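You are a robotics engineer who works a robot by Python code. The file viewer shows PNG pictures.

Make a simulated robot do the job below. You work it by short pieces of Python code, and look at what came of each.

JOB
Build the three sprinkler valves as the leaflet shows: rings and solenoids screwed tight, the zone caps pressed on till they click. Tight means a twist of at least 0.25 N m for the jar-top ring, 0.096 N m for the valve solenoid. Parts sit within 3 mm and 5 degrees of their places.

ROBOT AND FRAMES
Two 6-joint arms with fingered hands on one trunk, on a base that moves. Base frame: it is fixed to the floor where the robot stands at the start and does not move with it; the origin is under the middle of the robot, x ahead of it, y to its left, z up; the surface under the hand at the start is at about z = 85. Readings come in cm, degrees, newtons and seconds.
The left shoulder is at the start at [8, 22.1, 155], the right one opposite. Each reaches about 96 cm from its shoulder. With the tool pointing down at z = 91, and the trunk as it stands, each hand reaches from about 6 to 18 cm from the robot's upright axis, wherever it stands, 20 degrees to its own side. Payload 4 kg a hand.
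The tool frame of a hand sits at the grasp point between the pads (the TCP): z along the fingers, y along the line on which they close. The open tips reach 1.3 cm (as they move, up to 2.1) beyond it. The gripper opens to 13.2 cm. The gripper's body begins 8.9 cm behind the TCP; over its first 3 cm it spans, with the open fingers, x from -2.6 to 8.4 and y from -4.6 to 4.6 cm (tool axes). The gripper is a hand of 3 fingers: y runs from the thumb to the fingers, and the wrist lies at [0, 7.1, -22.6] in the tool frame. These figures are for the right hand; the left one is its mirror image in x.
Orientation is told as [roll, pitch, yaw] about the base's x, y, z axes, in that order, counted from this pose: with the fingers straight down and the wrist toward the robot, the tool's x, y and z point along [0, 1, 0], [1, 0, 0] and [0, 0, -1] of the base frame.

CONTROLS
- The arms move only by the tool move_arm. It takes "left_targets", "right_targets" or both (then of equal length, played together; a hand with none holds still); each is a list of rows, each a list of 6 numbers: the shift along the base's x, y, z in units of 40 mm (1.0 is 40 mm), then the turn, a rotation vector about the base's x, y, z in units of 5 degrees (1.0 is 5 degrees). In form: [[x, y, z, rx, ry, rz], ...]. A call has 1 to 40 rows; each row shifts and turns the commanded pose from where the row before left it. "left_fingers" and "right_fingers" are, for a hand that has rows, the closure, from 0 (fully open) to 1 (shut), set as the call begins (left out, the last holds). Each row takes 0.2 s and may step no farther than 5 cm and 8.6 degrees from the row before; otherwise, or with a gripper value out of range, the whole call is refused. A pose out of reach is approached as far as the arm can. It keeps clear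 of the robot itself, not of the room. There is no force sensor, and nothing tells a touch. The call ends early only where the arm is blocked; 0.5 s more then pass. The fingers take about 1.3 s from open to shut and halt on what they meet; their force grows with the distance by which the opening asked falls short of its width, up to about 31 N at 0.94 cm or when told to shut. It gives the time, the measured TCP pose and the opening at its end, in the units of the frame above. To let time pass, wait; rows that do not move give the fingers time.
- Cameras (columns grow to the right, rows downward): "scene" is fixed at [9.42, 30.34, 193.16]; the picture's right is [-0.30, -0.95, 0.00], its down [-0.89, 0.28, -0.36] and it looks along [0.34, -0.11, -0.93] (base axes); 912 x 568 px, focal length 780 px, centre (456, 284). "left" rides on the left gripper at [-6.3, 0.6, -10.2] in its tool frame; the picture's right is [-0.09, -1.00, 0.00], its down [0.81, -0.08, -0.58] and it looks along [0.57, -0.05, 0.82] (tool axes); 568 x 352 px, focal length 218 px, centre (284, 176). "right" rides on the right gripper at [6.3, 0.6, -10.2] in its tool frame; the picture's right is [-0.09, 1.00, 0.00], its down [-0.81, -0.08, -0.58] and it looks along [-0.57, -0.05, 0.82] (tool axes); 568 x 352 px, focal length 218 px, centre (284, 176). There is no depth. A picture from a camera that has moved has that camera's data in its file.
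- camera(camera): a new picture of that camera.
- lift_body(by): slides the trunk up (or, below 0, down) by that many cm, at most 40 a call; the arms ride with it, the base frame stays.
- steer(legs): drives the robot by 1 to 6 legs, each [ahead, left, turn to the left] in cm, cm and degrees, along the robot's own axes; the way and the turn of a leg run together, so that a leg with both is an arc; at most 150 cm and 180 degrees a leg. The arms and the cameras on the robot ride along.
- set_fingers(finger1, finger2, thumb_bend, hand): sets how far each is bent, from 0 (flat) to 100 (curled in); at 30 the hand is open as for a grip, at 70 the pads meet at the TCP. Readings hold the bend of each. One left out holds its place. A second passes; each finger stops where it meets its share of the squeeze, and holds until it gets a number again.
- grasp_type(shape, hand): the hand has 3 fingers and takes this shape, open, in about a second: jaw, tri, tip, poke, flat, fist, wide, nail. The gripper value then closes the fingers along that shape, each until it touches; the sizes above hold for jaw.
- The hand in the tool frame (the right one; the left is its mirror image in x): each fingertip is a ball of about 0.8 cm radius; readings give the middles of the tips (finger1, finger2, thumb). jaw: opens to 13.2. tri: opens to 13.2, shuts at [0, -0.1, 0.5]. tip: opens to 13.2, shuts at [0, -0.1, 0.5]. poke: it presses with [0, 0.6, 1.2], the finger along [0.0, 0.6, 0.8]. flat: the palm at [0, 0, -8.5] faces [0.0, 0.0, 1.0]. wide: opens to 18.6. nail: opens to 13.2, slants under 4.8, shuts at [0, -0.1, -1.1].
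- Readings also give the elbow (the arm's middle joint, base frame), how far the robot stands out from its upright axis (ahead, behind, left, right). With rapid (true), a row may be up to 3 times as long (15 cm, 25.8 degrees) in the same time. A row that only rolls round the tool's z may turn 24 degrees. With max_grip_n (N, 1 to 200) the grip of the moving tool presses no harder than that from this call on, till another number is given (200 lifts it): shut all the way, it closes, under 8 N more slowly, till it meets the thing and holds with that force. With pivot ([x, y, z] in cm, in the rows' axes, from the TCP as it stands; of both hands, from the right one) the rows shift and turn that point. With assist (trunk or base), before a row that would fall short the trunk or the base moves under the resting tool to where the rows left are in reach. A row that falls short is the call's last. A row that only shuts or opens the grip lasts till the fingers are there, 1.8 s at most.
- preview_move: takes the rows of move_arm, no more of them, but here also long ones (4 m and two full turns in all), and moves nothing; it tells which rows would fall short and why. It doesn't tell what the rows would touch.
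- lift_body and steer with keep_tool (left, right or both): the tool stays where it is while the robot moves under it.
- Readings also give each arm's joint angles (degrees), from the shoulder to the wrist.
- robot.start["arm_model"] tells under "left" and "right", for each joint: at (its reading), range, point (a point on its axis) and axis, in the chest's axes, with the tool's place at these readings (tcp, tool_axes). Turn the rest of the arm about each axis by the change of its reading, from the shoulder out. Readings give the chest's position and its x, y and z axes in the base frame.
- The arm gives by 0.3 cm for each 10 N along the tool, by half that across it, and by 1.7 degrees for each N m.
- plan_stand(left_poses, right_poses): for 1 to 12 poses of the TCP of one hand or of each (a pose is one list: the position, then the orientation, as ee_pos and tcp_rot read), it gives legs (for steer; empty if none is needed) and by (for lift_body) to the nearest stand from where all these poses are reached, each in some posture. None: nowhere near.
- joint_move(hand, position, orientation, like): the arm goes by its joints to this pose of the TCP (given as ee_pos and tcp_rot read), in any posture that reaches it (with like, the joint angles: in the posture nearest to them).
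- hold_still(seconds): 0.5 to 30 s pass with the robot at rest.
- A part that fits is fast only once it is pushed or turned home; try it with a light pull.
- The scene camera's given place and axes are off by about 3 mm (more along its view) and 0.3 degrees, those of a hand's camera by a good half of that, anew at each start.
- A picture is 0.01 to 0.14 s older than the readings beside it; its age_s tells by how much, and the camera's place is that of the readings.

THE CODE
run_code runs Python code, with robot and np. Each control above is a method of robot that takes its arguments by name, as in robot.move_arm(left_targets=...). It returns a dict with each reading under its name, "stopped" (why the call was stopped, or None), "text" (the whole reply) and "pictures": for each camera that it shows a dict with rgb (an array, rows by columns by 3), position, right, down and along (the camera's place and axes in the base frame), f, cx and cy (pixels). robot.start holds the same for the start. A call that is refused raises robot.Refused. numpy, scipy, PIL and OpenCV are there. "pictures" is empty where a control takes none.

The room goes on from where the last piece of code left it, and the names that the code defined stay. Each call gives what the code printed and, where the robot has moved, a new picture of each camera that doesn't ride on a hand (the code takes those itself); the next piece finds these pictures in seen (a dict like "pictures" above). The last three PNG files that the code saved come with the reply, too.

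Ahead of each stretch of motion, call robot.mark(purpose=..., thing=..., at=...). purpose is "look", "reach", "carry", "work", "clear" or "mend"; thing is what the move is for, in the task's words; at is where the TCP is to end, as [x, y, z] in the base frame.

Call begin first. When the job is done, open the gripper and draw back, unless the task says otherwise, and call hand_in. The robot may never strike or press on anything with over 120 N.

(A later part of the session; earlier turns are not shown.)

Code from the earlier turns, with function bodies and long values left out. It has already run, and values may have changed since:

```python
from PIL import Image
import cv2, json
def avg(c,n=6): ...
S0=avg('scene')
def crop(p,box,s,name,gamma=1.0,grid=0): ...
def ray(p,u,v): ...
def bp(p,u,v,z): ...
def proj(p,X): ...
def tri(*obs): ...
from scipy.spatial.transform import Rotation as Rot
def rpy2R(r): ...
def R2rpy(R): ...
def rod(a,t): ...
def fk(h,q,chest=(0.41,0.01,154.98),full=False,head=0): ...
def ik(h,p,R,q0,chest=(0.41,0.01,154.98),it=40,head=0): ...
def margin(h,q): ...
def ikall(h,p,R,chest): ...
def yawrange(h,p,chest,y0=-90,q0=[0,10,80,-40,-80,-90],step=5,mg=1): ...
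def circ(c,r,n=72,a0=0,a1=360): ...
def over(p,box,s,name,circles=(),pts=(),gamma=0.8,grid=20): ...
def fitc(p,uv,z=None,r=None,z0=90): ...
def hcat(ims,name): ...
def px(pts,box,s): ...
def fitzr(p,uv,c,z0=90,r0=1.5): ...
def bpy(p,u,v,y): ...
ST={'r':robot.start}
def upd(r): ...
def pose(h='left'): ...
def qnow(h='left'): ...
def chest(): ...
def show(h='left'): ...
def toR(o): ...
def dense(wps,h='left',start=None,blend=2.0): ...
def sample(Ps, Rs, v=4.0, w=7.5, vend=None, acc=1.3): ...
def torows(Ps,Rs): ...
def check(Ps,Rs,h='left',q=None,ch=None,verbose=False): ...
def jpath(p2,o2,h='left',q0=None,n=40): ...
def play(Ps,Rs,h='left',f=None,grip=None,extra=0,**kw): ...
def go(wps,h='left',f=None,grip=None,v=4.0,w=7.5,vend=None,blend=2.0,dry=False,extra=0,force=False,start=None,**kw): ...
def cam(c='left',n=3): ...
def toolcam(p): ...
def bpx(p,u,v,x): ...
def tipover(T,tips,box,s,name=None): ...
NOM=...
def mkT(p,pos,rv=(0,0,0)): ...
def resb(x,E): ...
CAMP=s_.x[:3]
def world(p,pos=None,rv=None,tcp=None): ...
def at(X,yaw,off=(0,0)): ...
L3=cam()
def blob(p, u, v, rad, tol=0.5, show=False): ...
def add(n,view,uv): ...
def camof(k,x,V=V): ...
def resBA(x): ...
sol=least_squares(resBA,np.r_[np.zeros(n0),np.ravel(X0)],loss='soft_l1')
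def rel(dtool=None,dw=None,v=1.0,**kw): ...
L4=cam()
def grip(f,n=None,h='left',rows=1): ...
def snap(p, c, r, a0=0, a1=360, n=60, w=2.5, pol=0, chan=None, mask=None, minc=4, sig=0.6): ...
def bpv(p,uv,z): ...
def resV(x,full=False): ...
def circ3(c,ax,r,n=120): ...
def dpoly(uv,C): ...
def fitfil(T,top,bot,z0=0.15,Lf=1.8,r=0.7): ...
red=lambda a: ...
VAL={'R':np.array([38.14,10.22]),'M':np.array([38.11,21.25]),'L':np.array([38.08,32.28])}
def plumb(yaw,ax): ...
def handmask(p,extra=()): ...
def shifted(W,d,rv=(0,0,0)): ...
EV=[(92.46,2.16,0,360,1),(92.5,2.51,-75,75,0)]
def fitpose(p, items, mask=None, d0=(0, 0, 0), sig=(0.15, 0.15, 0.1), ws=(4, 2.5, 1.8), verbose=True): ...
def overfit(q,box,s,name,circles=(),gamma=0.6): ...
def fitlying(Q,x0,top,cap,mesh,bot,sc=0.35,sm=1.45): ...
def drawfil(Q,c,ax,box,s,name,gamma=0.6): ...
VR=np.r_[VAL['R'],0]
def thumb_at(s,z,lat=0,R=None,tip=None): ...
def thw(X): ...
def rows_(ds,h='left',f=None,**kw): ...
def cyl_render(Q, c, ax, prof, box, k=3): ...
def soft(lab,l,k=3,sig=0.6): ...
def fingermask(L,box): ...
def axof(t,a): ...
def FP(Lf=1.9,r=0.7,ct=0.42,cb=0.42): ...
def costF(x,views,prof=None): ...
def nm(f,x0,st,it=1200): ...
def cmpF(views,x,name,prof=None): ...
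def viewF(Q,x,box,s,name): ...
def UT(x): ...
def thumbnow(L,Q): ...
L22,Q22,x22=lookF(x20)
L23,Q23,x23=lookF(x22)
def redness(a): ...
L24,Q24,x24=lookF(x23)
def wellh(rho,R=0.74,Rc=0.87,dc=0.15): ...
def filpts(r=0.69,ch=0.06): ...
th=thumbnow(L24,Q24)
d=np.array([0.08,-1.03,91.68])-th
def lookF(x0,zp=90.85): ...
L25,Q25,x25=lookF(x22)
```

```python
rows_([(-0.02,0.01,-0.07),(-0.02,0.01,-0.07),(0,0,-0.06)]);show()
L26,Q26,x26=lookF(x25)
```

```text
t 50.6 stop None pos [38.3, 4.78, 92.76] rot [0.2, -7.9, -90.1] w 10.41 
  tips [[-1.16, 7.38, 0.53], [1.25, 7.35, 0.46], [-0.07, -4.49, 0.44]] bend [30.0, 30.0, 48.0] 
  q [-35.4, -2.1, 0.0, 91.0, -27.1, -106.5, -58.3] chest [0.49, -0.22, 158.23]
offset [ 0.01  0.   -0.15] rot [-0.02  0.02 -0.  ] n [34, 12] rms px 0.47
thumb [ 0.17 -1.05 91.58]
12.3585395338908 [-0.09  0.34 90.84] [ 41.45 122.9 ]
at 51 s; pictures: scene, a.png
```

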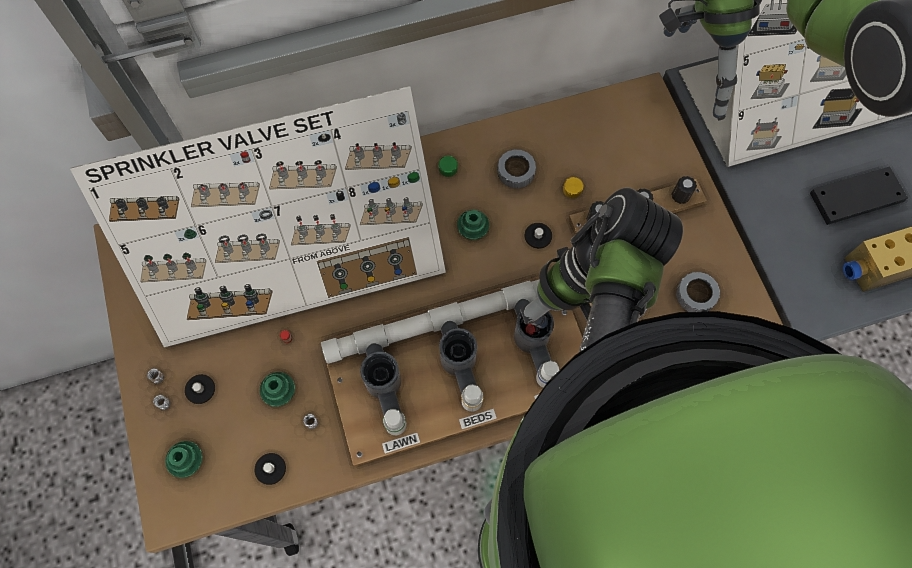

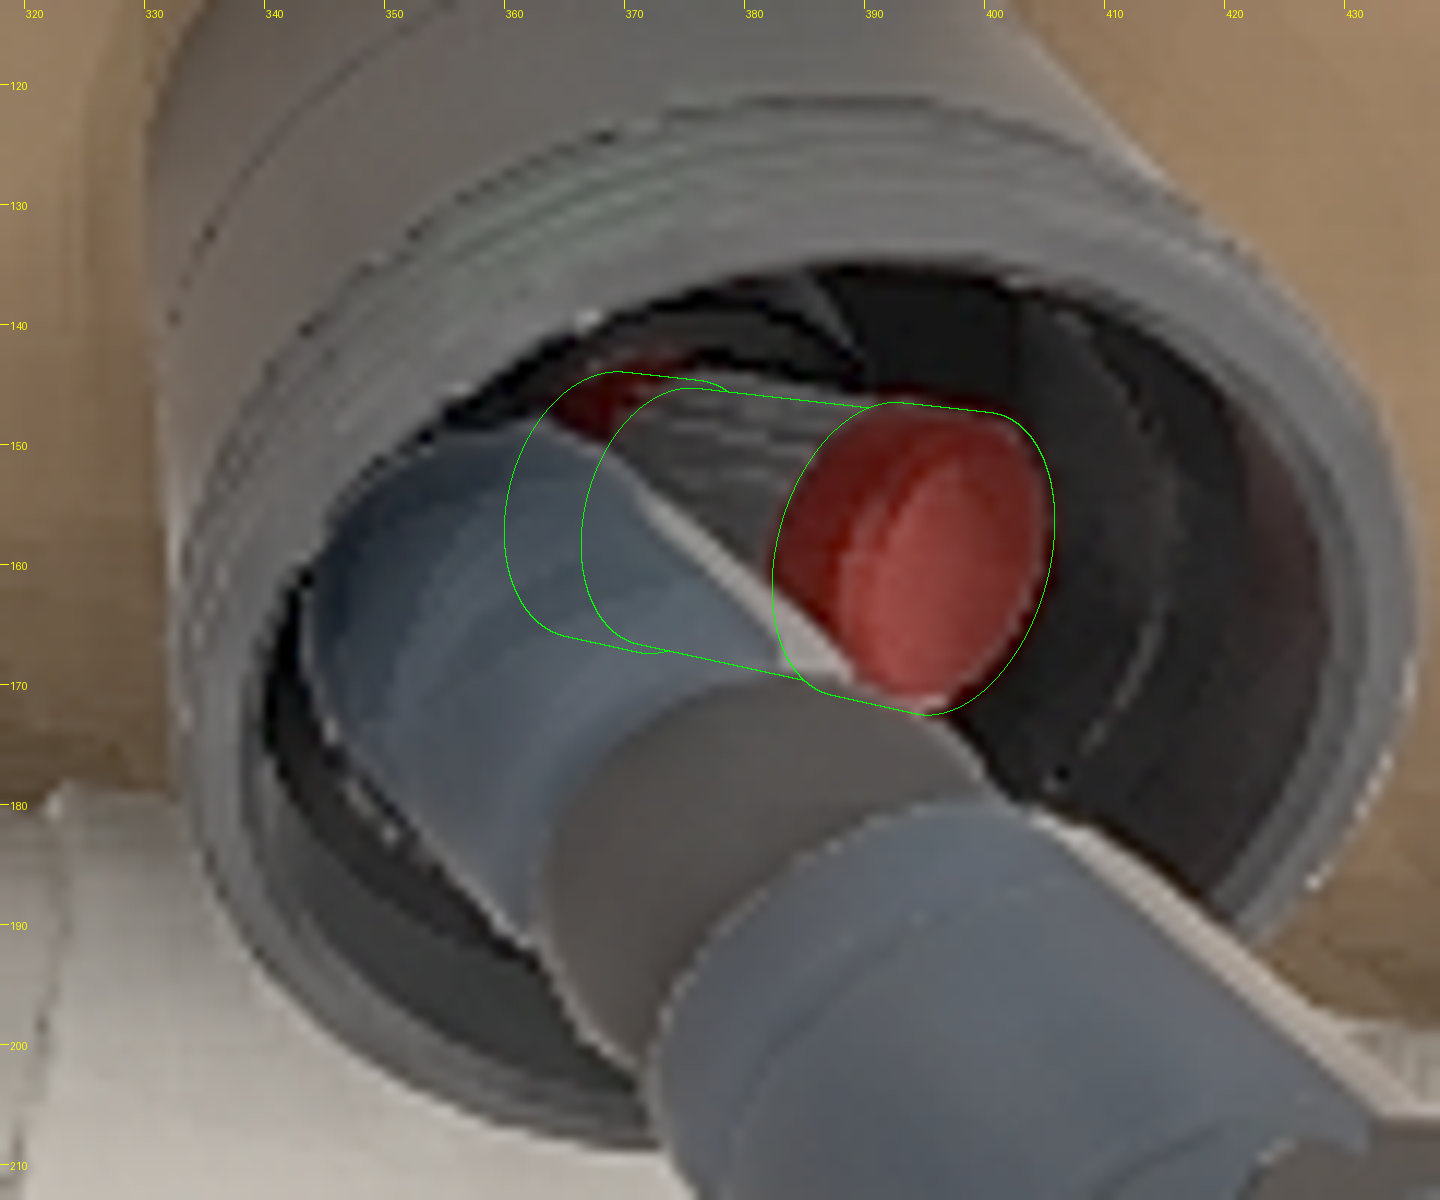

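```python
rows_([(0,0,0.06),(0,0,0.08),(0,0,0.1),(0,0,0.16),(0,0,0.3),(0,0,0.6),(0,0,0.7)]);show()
L27,Q27,x27=lookF(x26);print(UT(x27))
```

```text
t 53.0 stop None pos [38.33, 4.76, 94.68] rot [0.2, -8.0, -90.1] w 10.5 
  tips [[-1.16, 7.38, 0.53], [1.25, 7.35, 0.46], [0.03, -4.55, 0.39]] bend [30.0, 30.0, 48.0] 
  q [-35.4, -2.3, 0.0, 94.3, -27.6, -109.3, -59.8] chest [0.48, -0.2, 158.23]
offset [-0.01 -0.03 -0.17] rot [-0.02  0.04 -0.  ] n [36, 9] rms px 0.46
thumb [ 0.18 -1.1  93.47]
14.045535272524601 [-0.12  0.33 90.87] [ 37.68 118.36]
[-0.15  0.39 92.08]
at 53 s; pictures: scene, a.png
```

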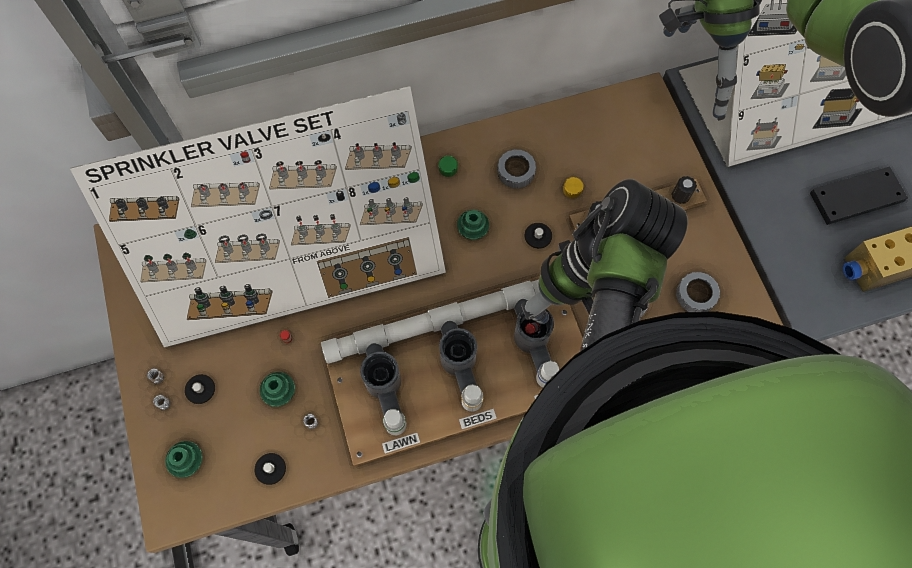

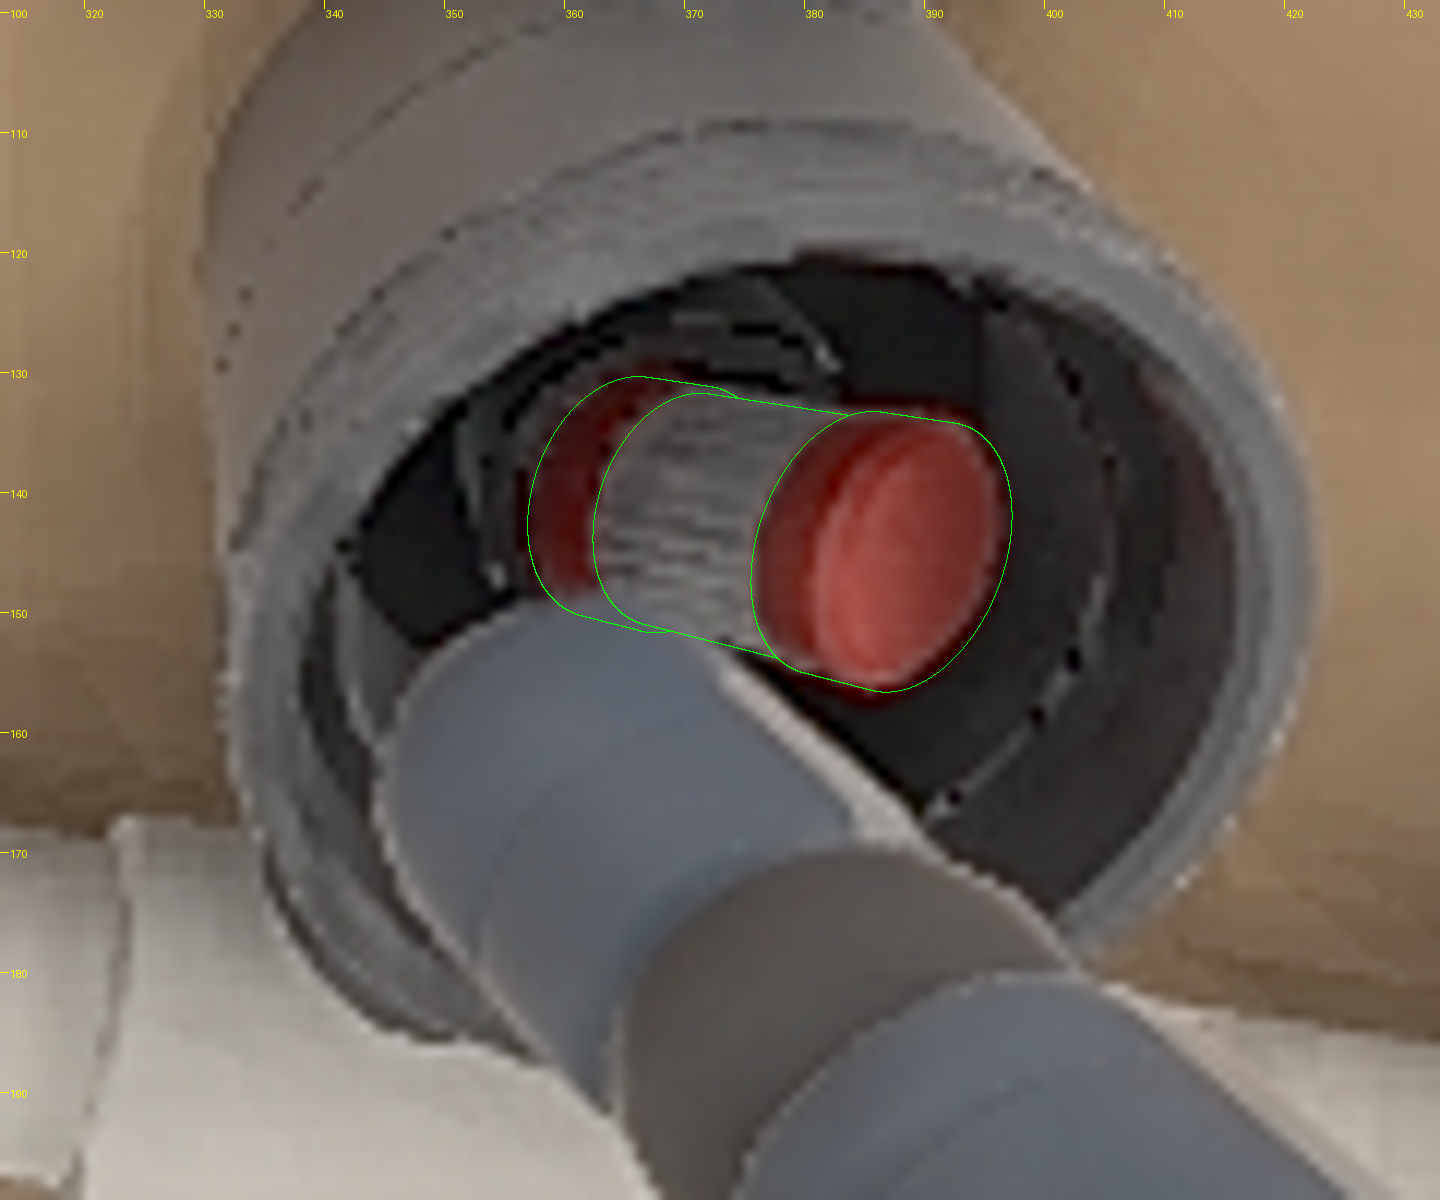

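```python
azf=np.radians(119);sdir=np.array([np.cos(azf),np.sin(azf),0])
THb=np.array([-0.03,-7.47,0.42]);Rt=toR(-108)
p,R=pose();off=np.array([-0.02,0.02,0.12])
tg=VR+sdir*0.62+[0,0,93.6]-Rt@THb+off;print(tg)
rows_([(0,0,0.5),(0,0,0.7)])
go([(tg+[0,0,1.0],Rt),(tg,Rt)],f=0,v=1.2,w=5,blend=0.6);show()
L28,Q28,x28=lookF(x27);print(UT(x28))
```

```text
[35.54  3.67 94.14]
t 55.3 stop None pos [35.67, 3.55, 94.14] rot [-0.3, -0.1, -107.9] w 13.17 
  tips [[-1.16, 7.38, 0.53], [1.25, 7.35, 0.46], [-0.03, -7.52, 0.44]] bend [30.0, 30.0, 30.0] 
  q [-44.9, -3.4, 0.0, 93.5, -36.7, -107.2, -68.7] chest [0.48, -0.2, 158.23]
offset [ 0.02  0.02 -0.1 ] rot [0.01 0.06 0.  ] n [41, 14] rms px 0.35
thumb [-0.19  0.47 93.6 ]
16.120432435721373 [-0.09  0.32 90.85] [ 39.62 120.56]
[-0.15  0.41 92.06]
at 55 s; pictures: scene, a.png
```

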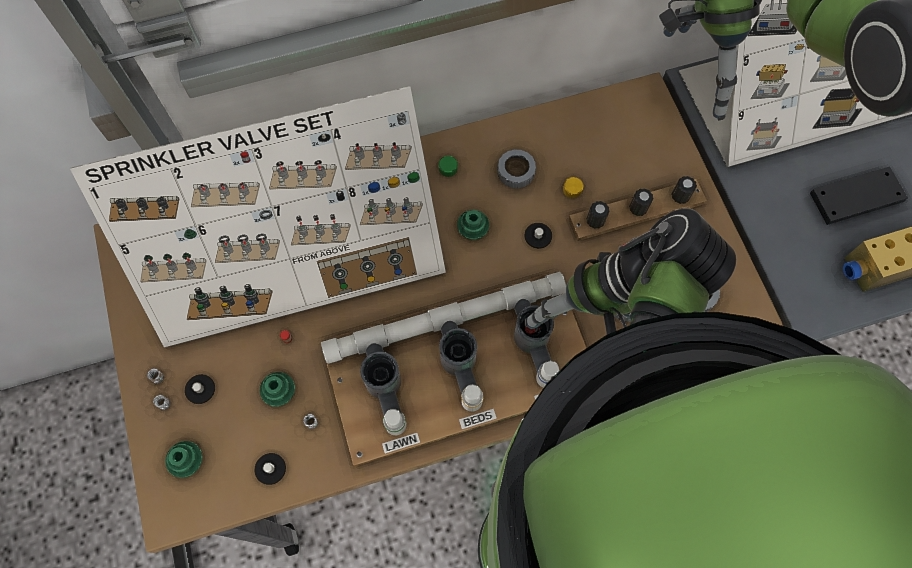

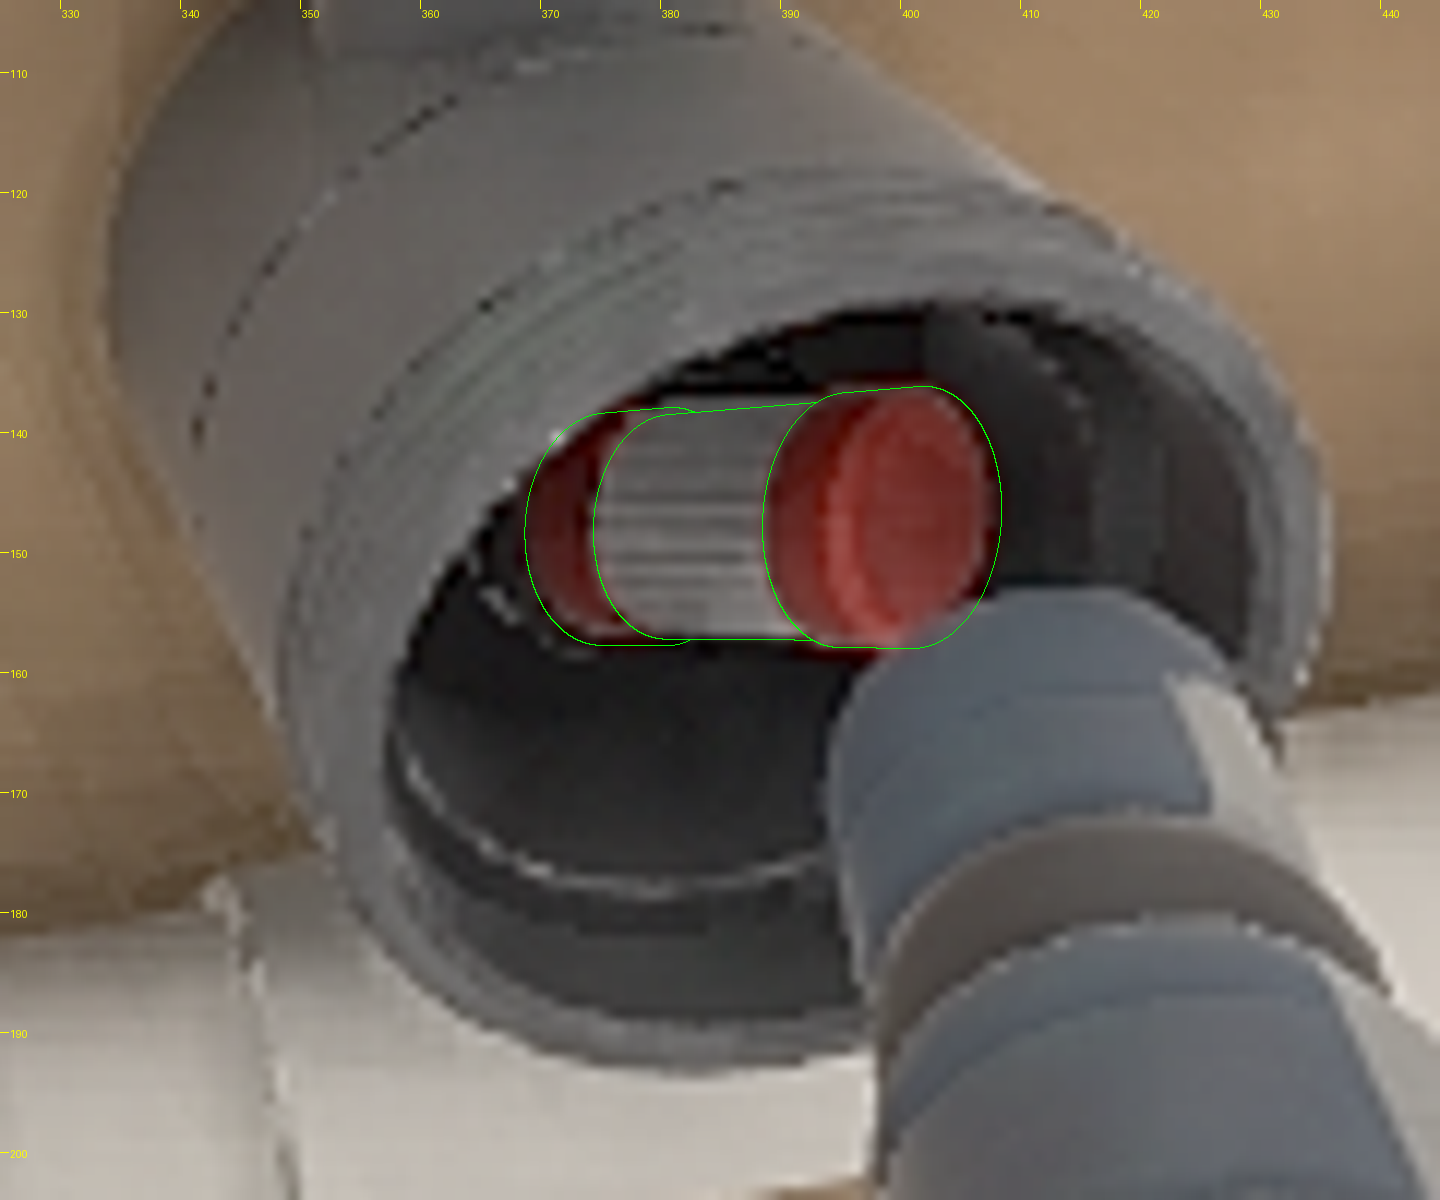

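```python
def sz(s,z,lat=0):return sdir*s+np.cross([0,0,1],sdir)*lat+[0,0,z]
th=thumbnow(L28,Q28)
W_=[th,sz(0.75,93.4),sz(0.92,93.0),sz(0.92,92.7),sz(0.9,92.55),sz(0.75,92.59),sz(0.58,92.66),sz(0.43,92.71),sz(0.28,92.75)]
rows_(np.diff(W_,axis=0));show()
THb=np.array(ST['r']['left_fingertips'][2])*[0,1,1]+[-0.03,0.02,0]
L29,Q29,x29=lookF(x28,91.0);print(UT(x29))
```

```text
t 57.3 stop None pos [35.7, 3.38, 93.36] rot [-0.3, -0.1, -107.8] w 13.17 
  tips [[-1.16, 7.38, 0.53], [1.25, 7.35, 0.46], [-0.03, -7.52, 0.44]] bend [30.0, 30.0, 30.0] 
  q [-45.1, -3.1, 0.0, 91.6, -36.3, -106.1, -67.5] chest [0.47, -0.21, 158.23]
offset [-0.03  0.01 -0.25] rot [0.   0.09 0.01] n [39, 11] rms px 0.39
thumb [-0.22  0.32 92.64]
57.43728636881048 [-0.04  0.22 90.94] [ 22.43 137.66]
[ 0.14  0.05 92.12]
at 57 s; pictures: scene, a.png
```

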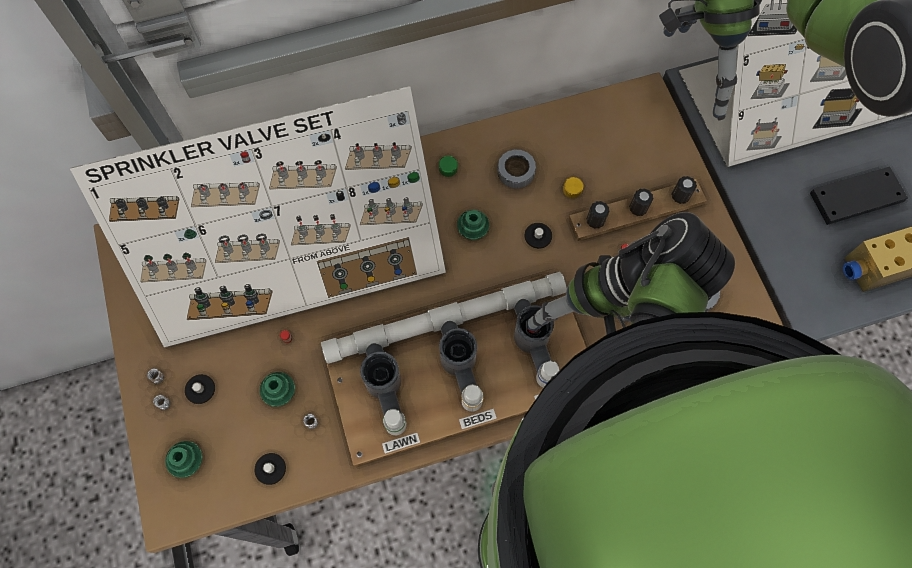

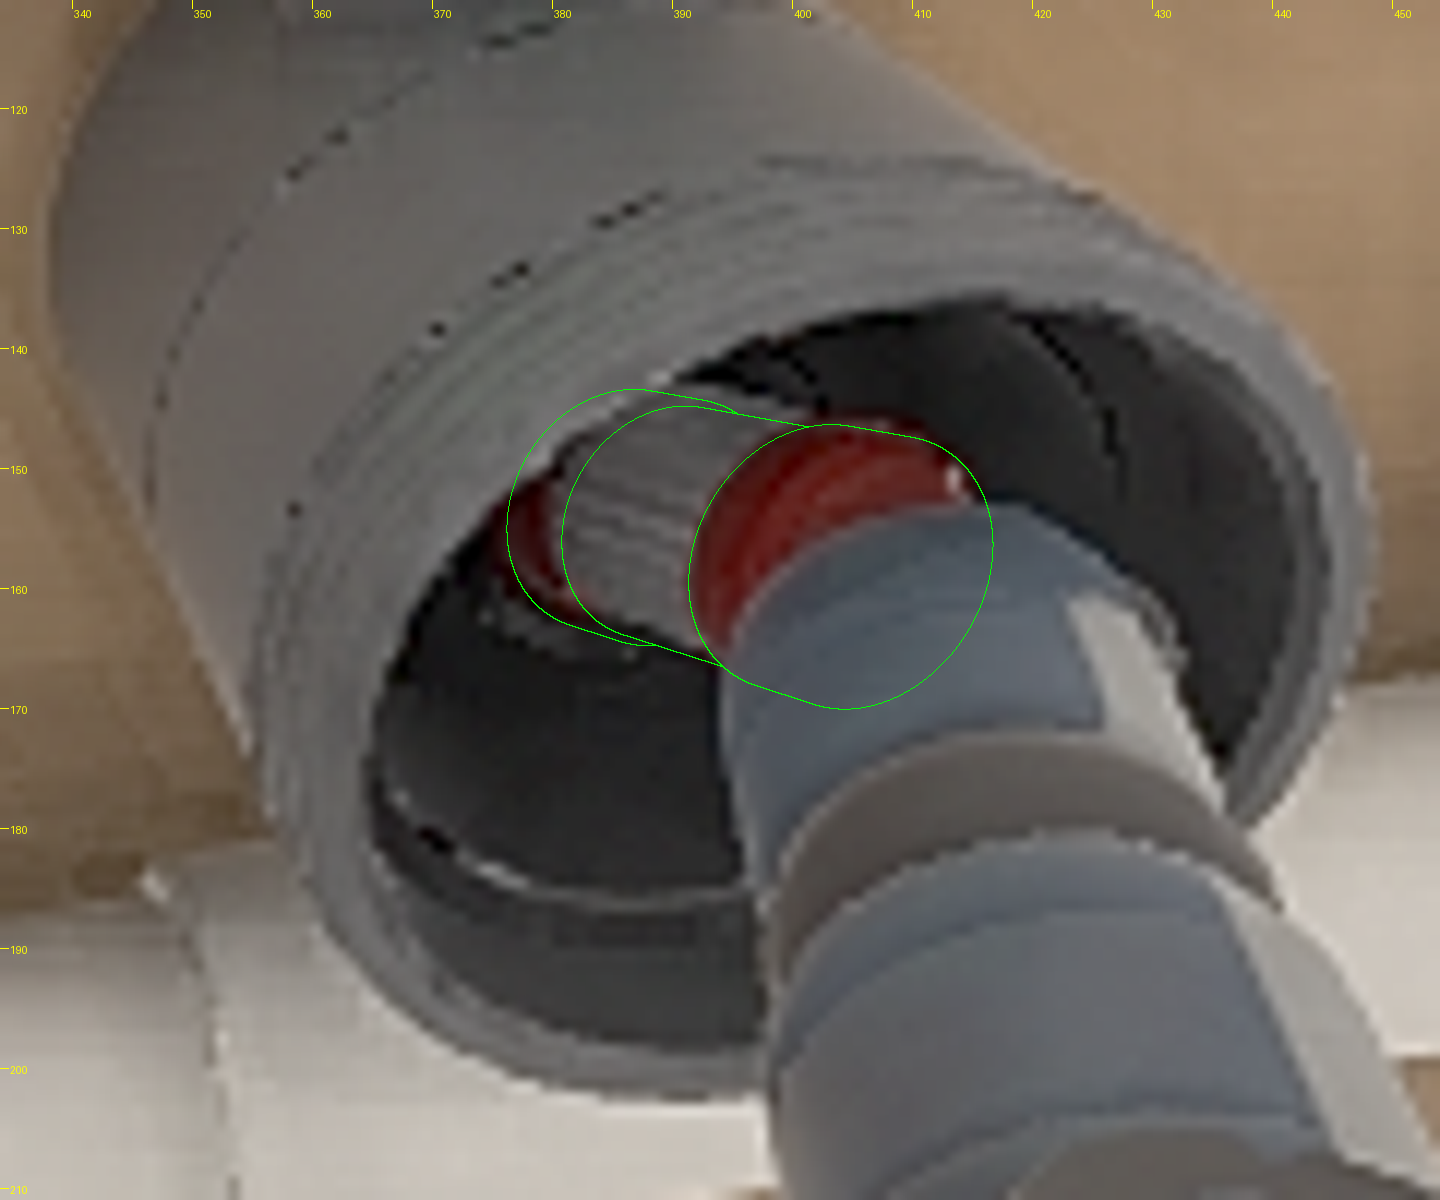

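```python
azf=np.radians(128);sdir=np.array([np.cos(azf),np.sin(azf),0])
th=thumbnow(L29,Q29)
W_=[th,sz(0.25,92.63),sz(0.1,92.58),sz(0.0,92.47),sz(-0.05,92.35)]
rows_(np.diff(W_,axis=0));show()
THb=np.array(ST['r']['left_fingertips'][2])*[0,1,1]+[-0.03,0.02,0]
L30,Q30,x30=lookF(x29,90.55);print(UT(x30))
```

```text
t 58.4 stop None pos [35.93, 3.0, 93.03] rot [-0.4, -0.1, -107.7] w 13.17 
  tips [[-1.16, 7.38, 0.53], [1.25, 7.35, 0.46], [-0.03, -7.52, 0.44]] bend [30.0, 30.0, 30.0] 
  q [-45.2, -2.4, 0.0, 90.5, -36.2, -105.8, -67.2] chest [0.47, -0.21, 158.23]
offset [ 0.02  0.02 -0.13] rot [-0.    0.02  0.  ] n [39, 11] rms px 0.26
thumb [ 0.05 -0.04 92.44]
60.89991943400722 [ 0.15 -0.05 90.63] [ 18.59 172.51]
[ 0.48 -0.1  91.8 ]
at 58 s; pictures: scene, a.png
```

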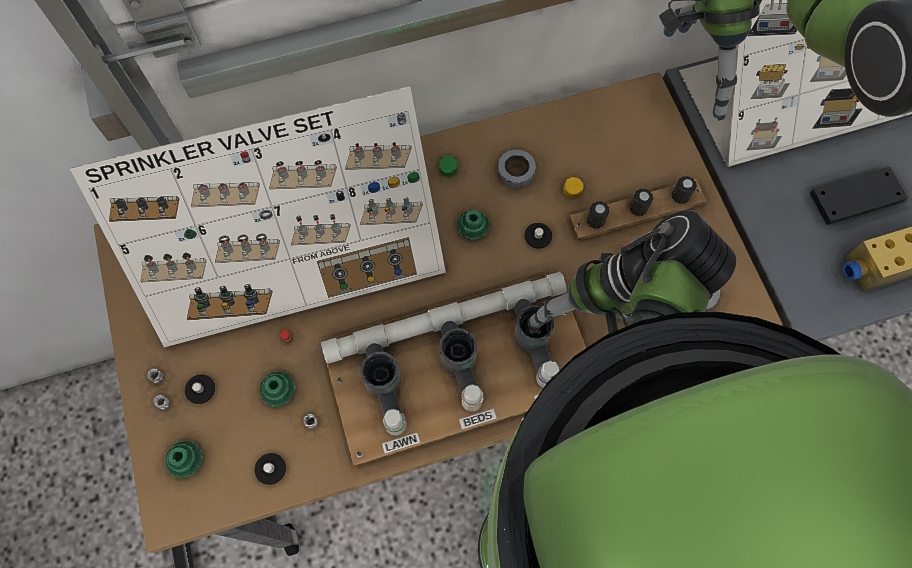

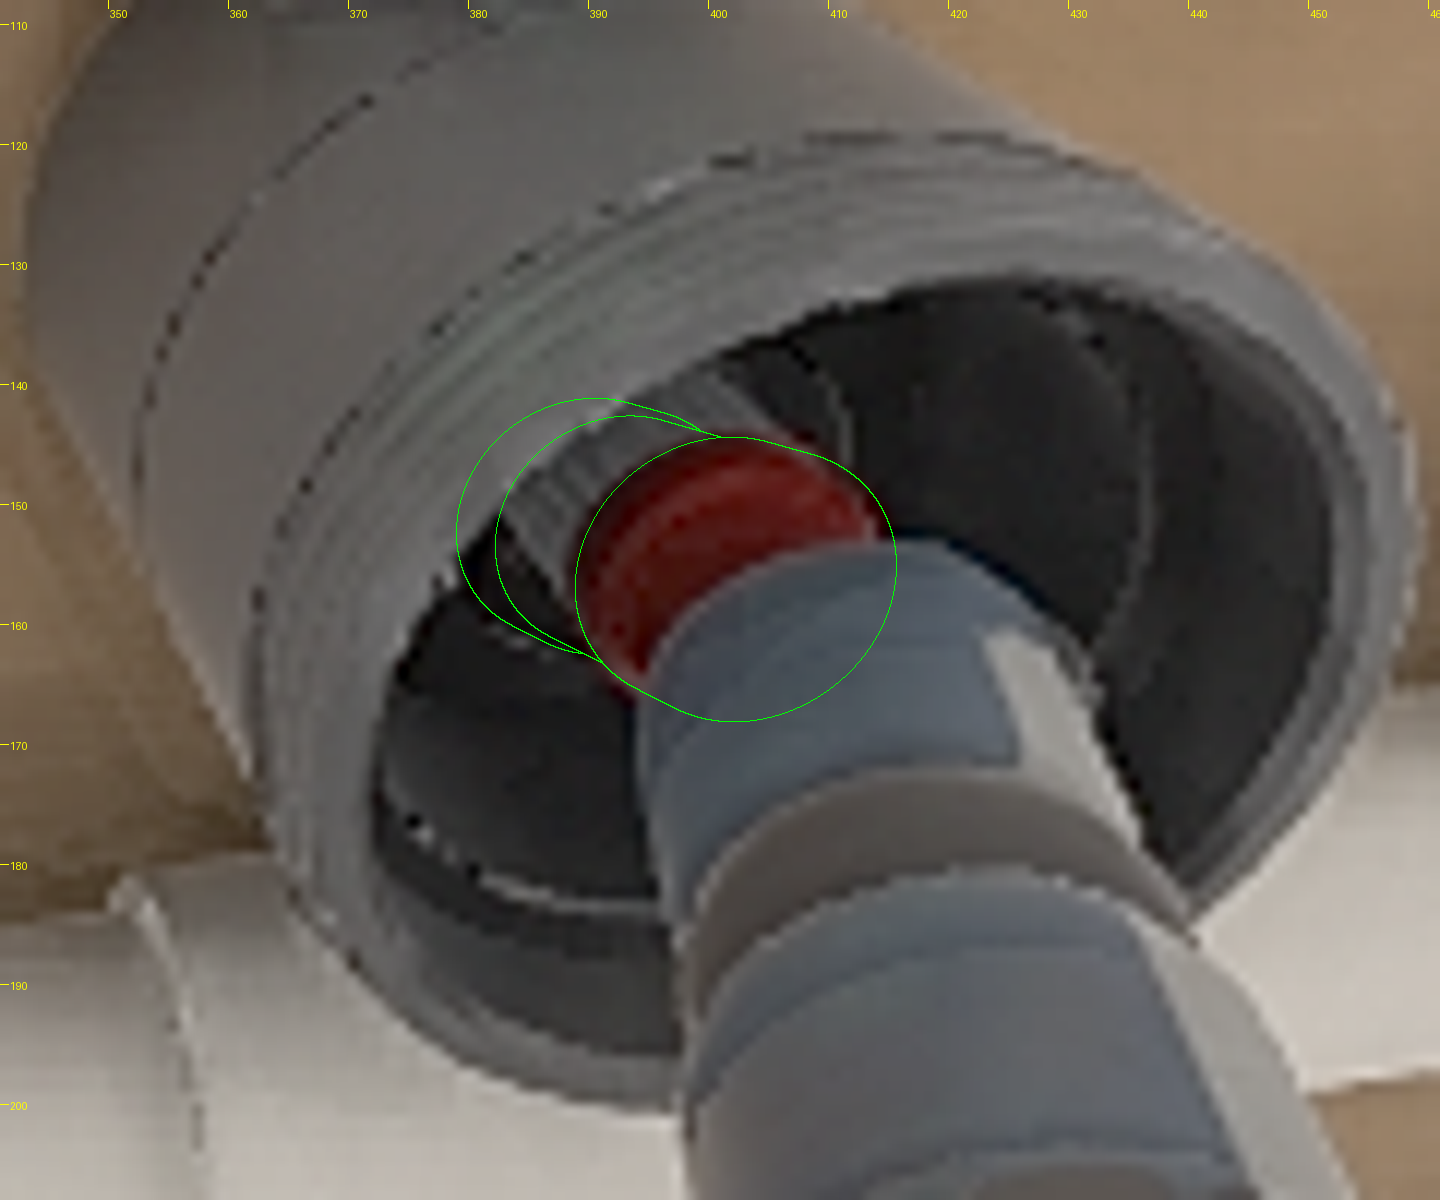

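```python
rows_([(-0.03,0.02,-0.12),(0,0,-0.12),(0,0,-0.06),(0,0,0)]);show()
L31=cam();Q31=fitpose(L31,[(VAL['R'],EV)],handmask(L31));print(thumbnow(L31,Q31))
robot.mark(purpose='clear',thing='filter screen',at=[37,7,97])
p,R=pose()
go([(p+[0,0,2.2],R),(p+[1.0,1.5,3.6],R)],v=1.5,blend=0.8);show()
L32=cam(n=6);Q32=fitpose(L32,[(VAL['R'],EV)],handmask(L32))
u,v=proj(Q32,[38.14,10.22,90.9]);
hcat([viewF(Q31,np.array([38.14,10.22,90.5,0,0]),(365,120,435,190),10,None),viewF(Q32,np.array([38.14,10.22,90.5,0,0]),(int(u-35),int(v-35),int(u+35),int(v+35)),12,None)],'a.png')
```

```text
t 59.3 stop None pos [35.88, 2.98, 92.83] rot [-0.3, -0.1, -107.6] w 13.17 
  tips [[-1.16, 7.38, 0.53], [1.25, 7.35, 0.46], [-0.03, -7.52, 0.44]] bend [30.0, 30.0, 30.0] 
  q [-45.2, -2.3, 0.0, 89.9, -36.1, -105.4, -66.8] chest [0.47, -0.21, 158.23]
offset [ 0.05  0.01 -0.21] rot [-0.    0.03 -0.  ] n [40, 13] rms px 0.32
[ 0.02 -0.07 92.16]
t 60.6 stop None pos [36.93, 4.55, 96.21] rot [-0.3, -0.2, -107.6] w 13.17 
  tips [[-1.16, 7.38, 0.53], [1.25, 7.35, 0.46], [-0.03, -7.52, 0.44]] bend [30.0, 30.0, 30.0] 
  q [-42.2, -3.3, 0.0, 96.9, -37.8, -108.4, -73.1] chest [0.48, -0.19, 158.23]
offset [ 0.06  0.02 -0.11] rot [-0.    0.03 -0.  ] n [58, 24] rms px 0.38
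at 61 s; pictures: scene, a.png
```

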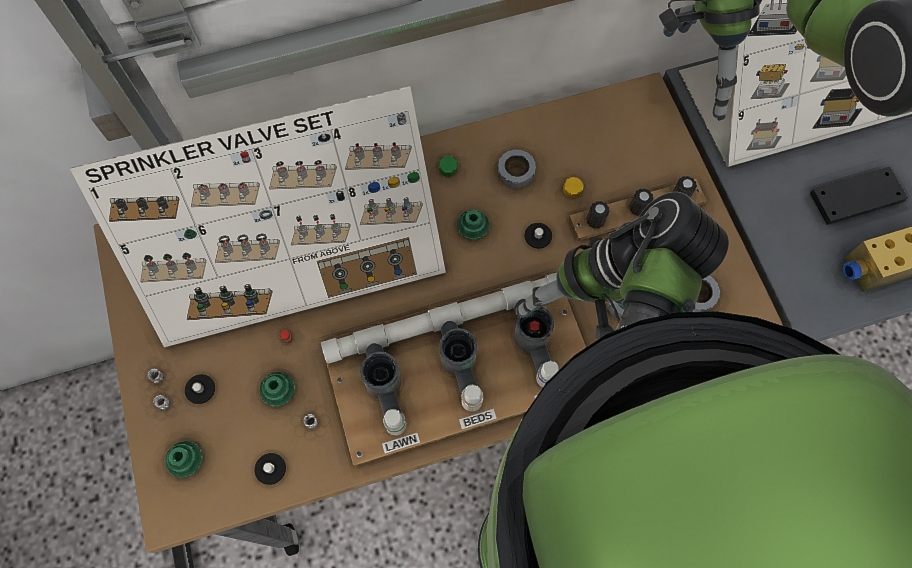

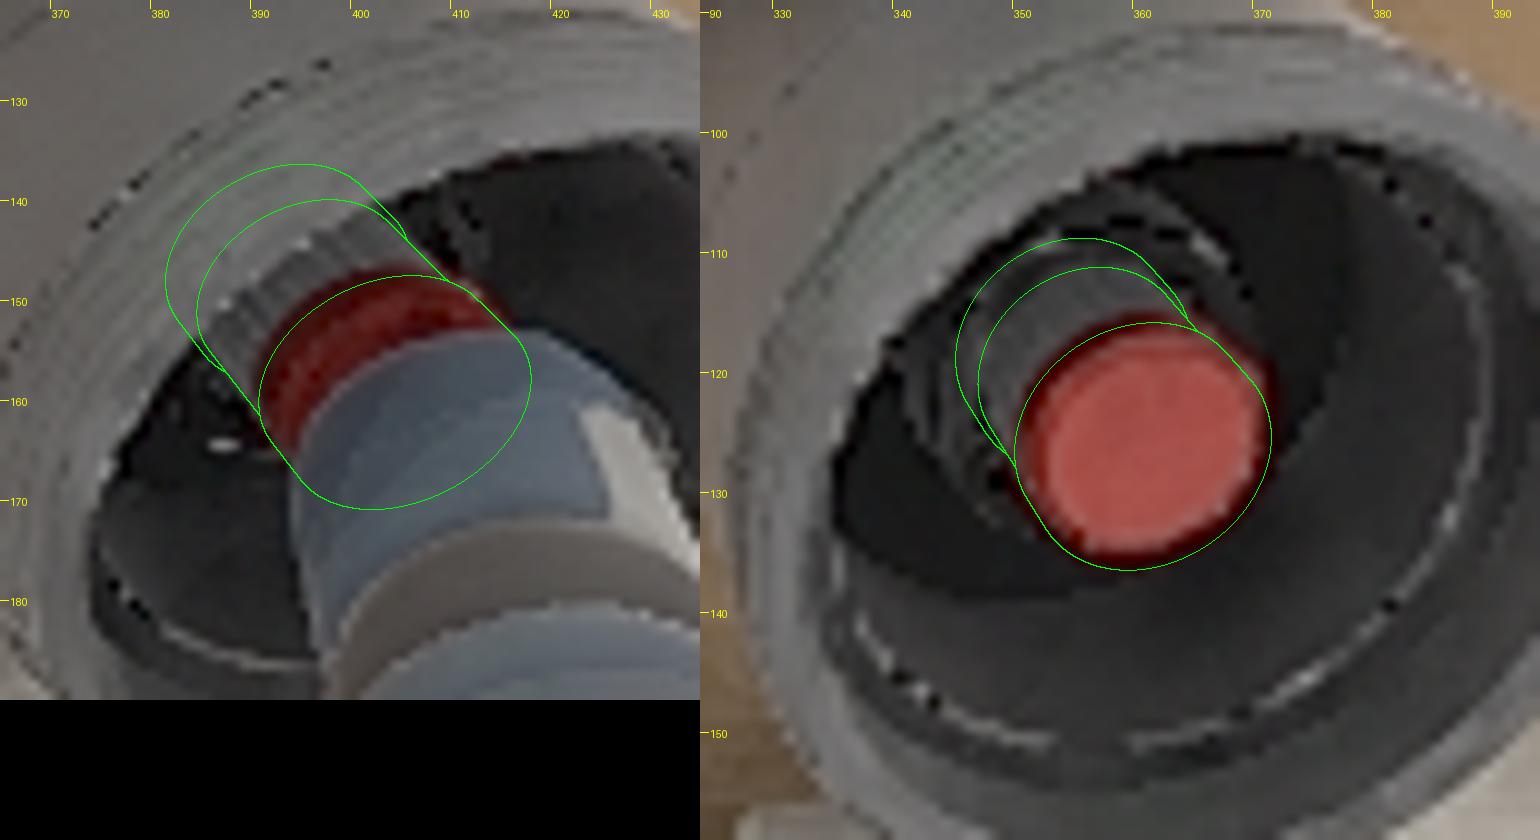

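```python
def SCN(p):
    q=dict(p);Rr=Rot.from_rotvec(sol.x[3:6]).as_matrix();q['position']=p['position']+sol.x[:3]
    for a in NOM:q[a]=Rr@p[a]
    return q
Sx=SCN(cam('scene'));S0c=SCN(S0)
F2=bp(S0c,625.7,248.2,87.15);print(F2,bp(S0c,378.8,370.3,92.5),bp(S0c,536,323,92.5))
tg=at([F2[0],F2[1],89.8],-112,(0.6,0))
robot.mark(purpose='reach',thing='filter screen',at=[float(tg[0]),float(tg[1]),87.4])
go([(tg+[-2,2,4.5],-112),(tg,-112)],f=0.80,v=3.0);show()
upd(robot.set_fingers(finger1=45,finger2=64.5,thumb_bend=64.5,hand='left'));show()
L33=cam();T33=mkT(L33,CAMP)
im=tipover(T33,L33['tips'],(220,100,360,210),10,'a.png')
```

```text
[46.6  -7.51 87.15] [38.06 32.26 92.5 ] [38.05 10.15 92.5 ]
t 62.7 stop None pos [45.93, -7.45, 89.91] rot [0.3, 0.2, -112.3] w 2.51 
  tips [[-1.16, 2.07, 0.44], [1.17, 1.99, 0.57], [0.01, -2.08, 0.43]] bend [62.0, 63.0, 62.0] 
  q [-45.9, 22.9, 0.0, 52.0, -36.5, -92.7, -62.1] chest [0.53, -0.07, 158.21]
t 63.8 stop None pos [45.95, -7.45, 89.91] rot [0.3, 0.2, -112.3] w 5.36 
  tips [[-1.18, 4.78, 0.62], [1.21, 1.83, 0.52], [0.06, -1.93, 0.5]] bend [46.0, 64.0, 63.0] 
  q [-45.8, 22.9, 0.0, 52.0, -36.5, -92.6, -62.1] chest [0.54, -0.07, 158.21]
at 64 s; pictures: scene, a.png
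```

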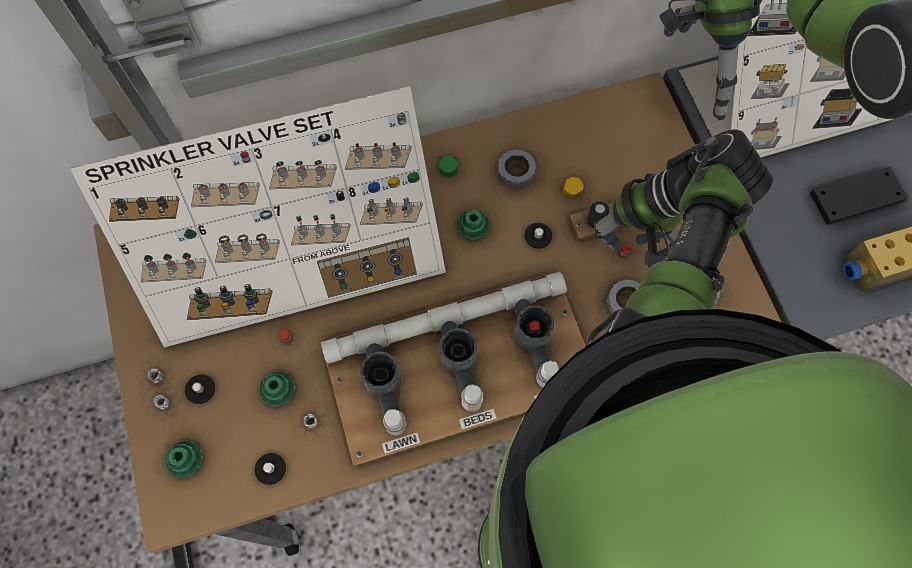

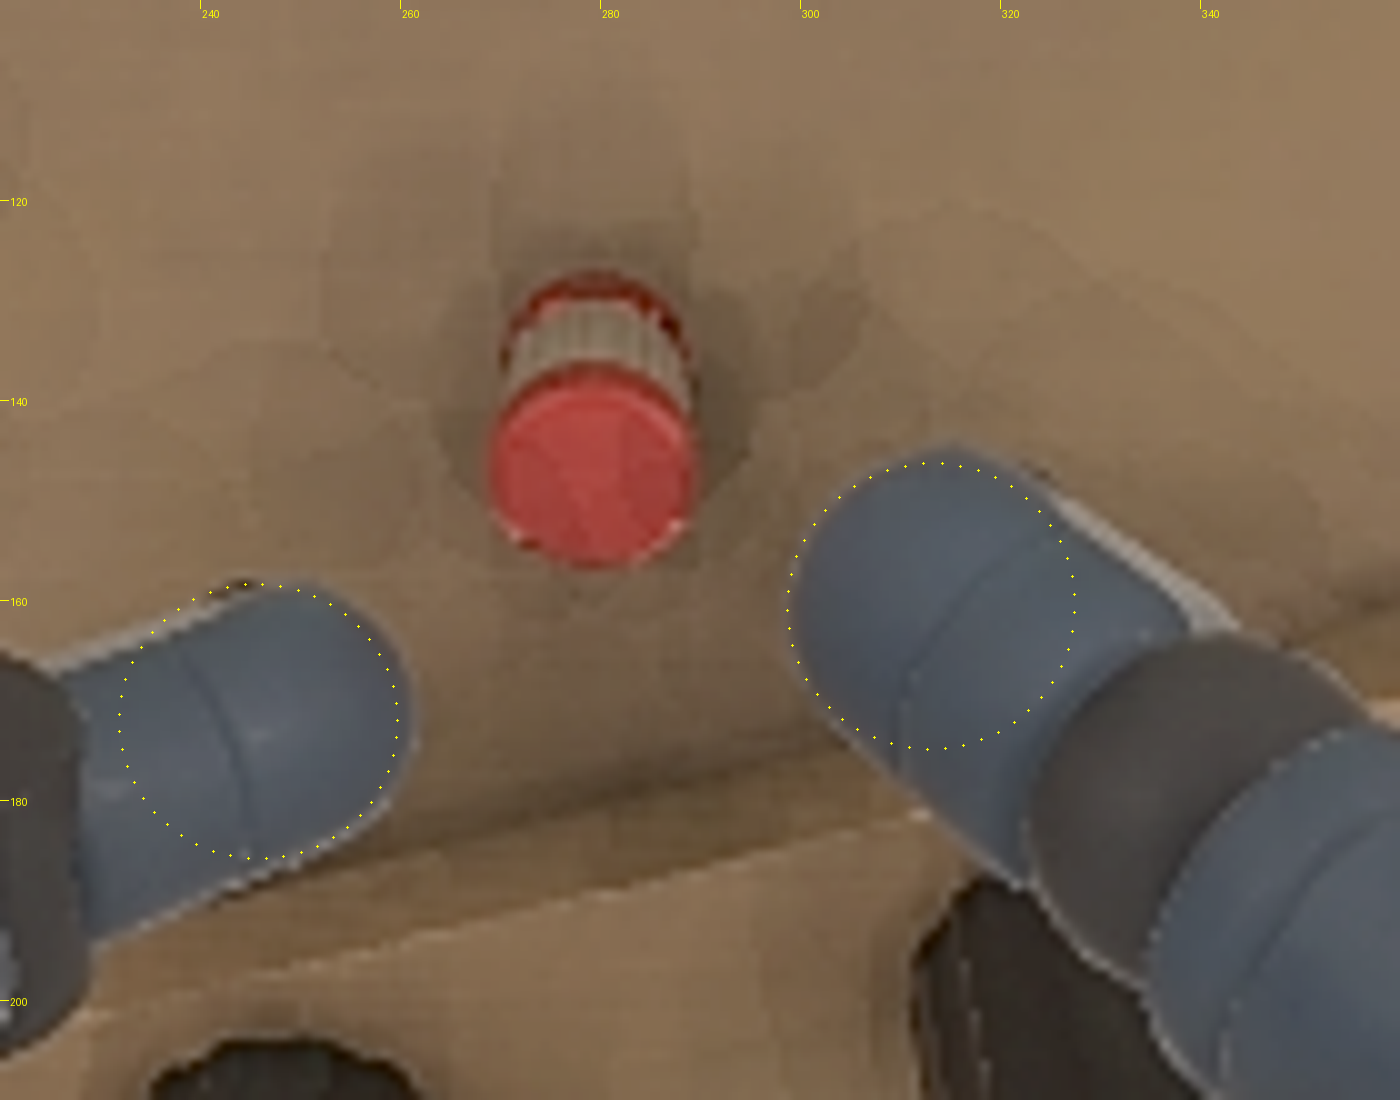

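```python
PF=[(0.95,1.0,0.61,1),(0.9,0.95,0.66,1),(0.57,0.9,0.69,1),(-0.55,0.57,0.65,2),(-0.93,-0.55,0.69,1),(-1.0,-0.93,0.64,1)]
def red2(a):
    a=a.astype(float);return (a[...,0]-a[...,1])/(a[...,0]+a[...,1]+10)
def fitfilter(L,top0,free_tilt=False,zsig=0.1,ax0=None,name='a.png',xprior=None,mask=None):
    # tool frame; top0 = guess of the top's centre; returns top centre and axis (pointing to the foot)
    T=mkT(L,CAMP);top0=np.array(top0,float);dn=L['R'].T@np.array([0,0,-1.]) if ax0 is None else np.array(ax0,float)
    u,v=proj(T,top0+[0,0,0.7]);box=(int(u-20),int(v-26),int(u+20),int(v+24))
    a=L['rgb'][box[1]:box[3],box[0]:box[2]];R_=red2(a);lo=np.percentile(R_,55);hi=np.percentile(R_,93);R_=np.clip((R_-lo)/(hi-lo),0,1)
    ok=~fingermask(L,box)
    if mask is not None:ok&=~mask[box[1]:box[3],box[0]:box[2]]
    def mk(x):
        ax=dn+(np.array([x[3],x[4],0]) if free_tilt else 0);ax=ax/np.linalg.norm(ax);return x[:3],ax
    def cost(x):
        c,ax=mk(x);lab,_=cyl_render(T,c+ax,-ax,PF,box,k=4)
        e=(((soft(lab,1,4,0.7)-R_)*ok)**2).sum()+0.5*((x[2]-top0[2])/zsig)**2
        if xprior is not None:e+=0.5*((x[0]-xprior[0])/xprior[1])**2
        return e
    x=np.r_[top0,0,0][:5 if free_tilt else 3]
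    for k in range(2):s=nm(cost,x,[.08,.08,.08,.05,.05][:len(x)],400);x=s.x
    c,ax=mk(x);print('top',c,'foot',c+2*ax,'lean',np.degrees(np.arctan(ax[:2]/ax[2])),'cost',round(s.fun,1))
    b2=(box[0]-20,box[1]-15,box[2]+20,box[3]+15);lab,_=cyl_render(T,c+ax,-ax,PF,b2,k=12)
    im=np.array(crop(L,b2,12,None,0.7,10));e=(np.abs(np.diff(lab,axis=0,prepend=lab[:1]))+np.abs(np.diff(lab,axis=1,prepend=lab[:,:1])))>0;im[e]=(0,255,0);Image.fromarray(im).save(name)
    return c,ax
c33,_=fitfilter(L33,bp(T33,279.3,147.5,89.88-87.15))
fitfilter(L33,bp(T33,279.3,147.5,89.88-87.15),zsig=1,name='b.png')
fitfilter(L4,[0,0.18,0.15],zsig=1,name='b.png');fitfilter(L3,[0,0.18,2.5],zsig=1,name='b.png')
```

```text
top [ 0.68 -0.03  2.73] foot [ 0.66 -0.03  4.73] lean [-0.3  0.2] cost 6.3
top [ 0.68 -0.03  2.74] foot [ 0.67 -0.03  4.74] lean [-0.3  0.2] cost 6.3
top [0.05 0.2  0.13] foot [0.03 0.21 2.13] lean [-0.3  0.4] cost 16.4
top [0.08 0.19 2.53] foot [0.09 0.19 4.53] lean [0.3 0. ] cost 6.4
at 64 s; pictures: a.png, b.png
```

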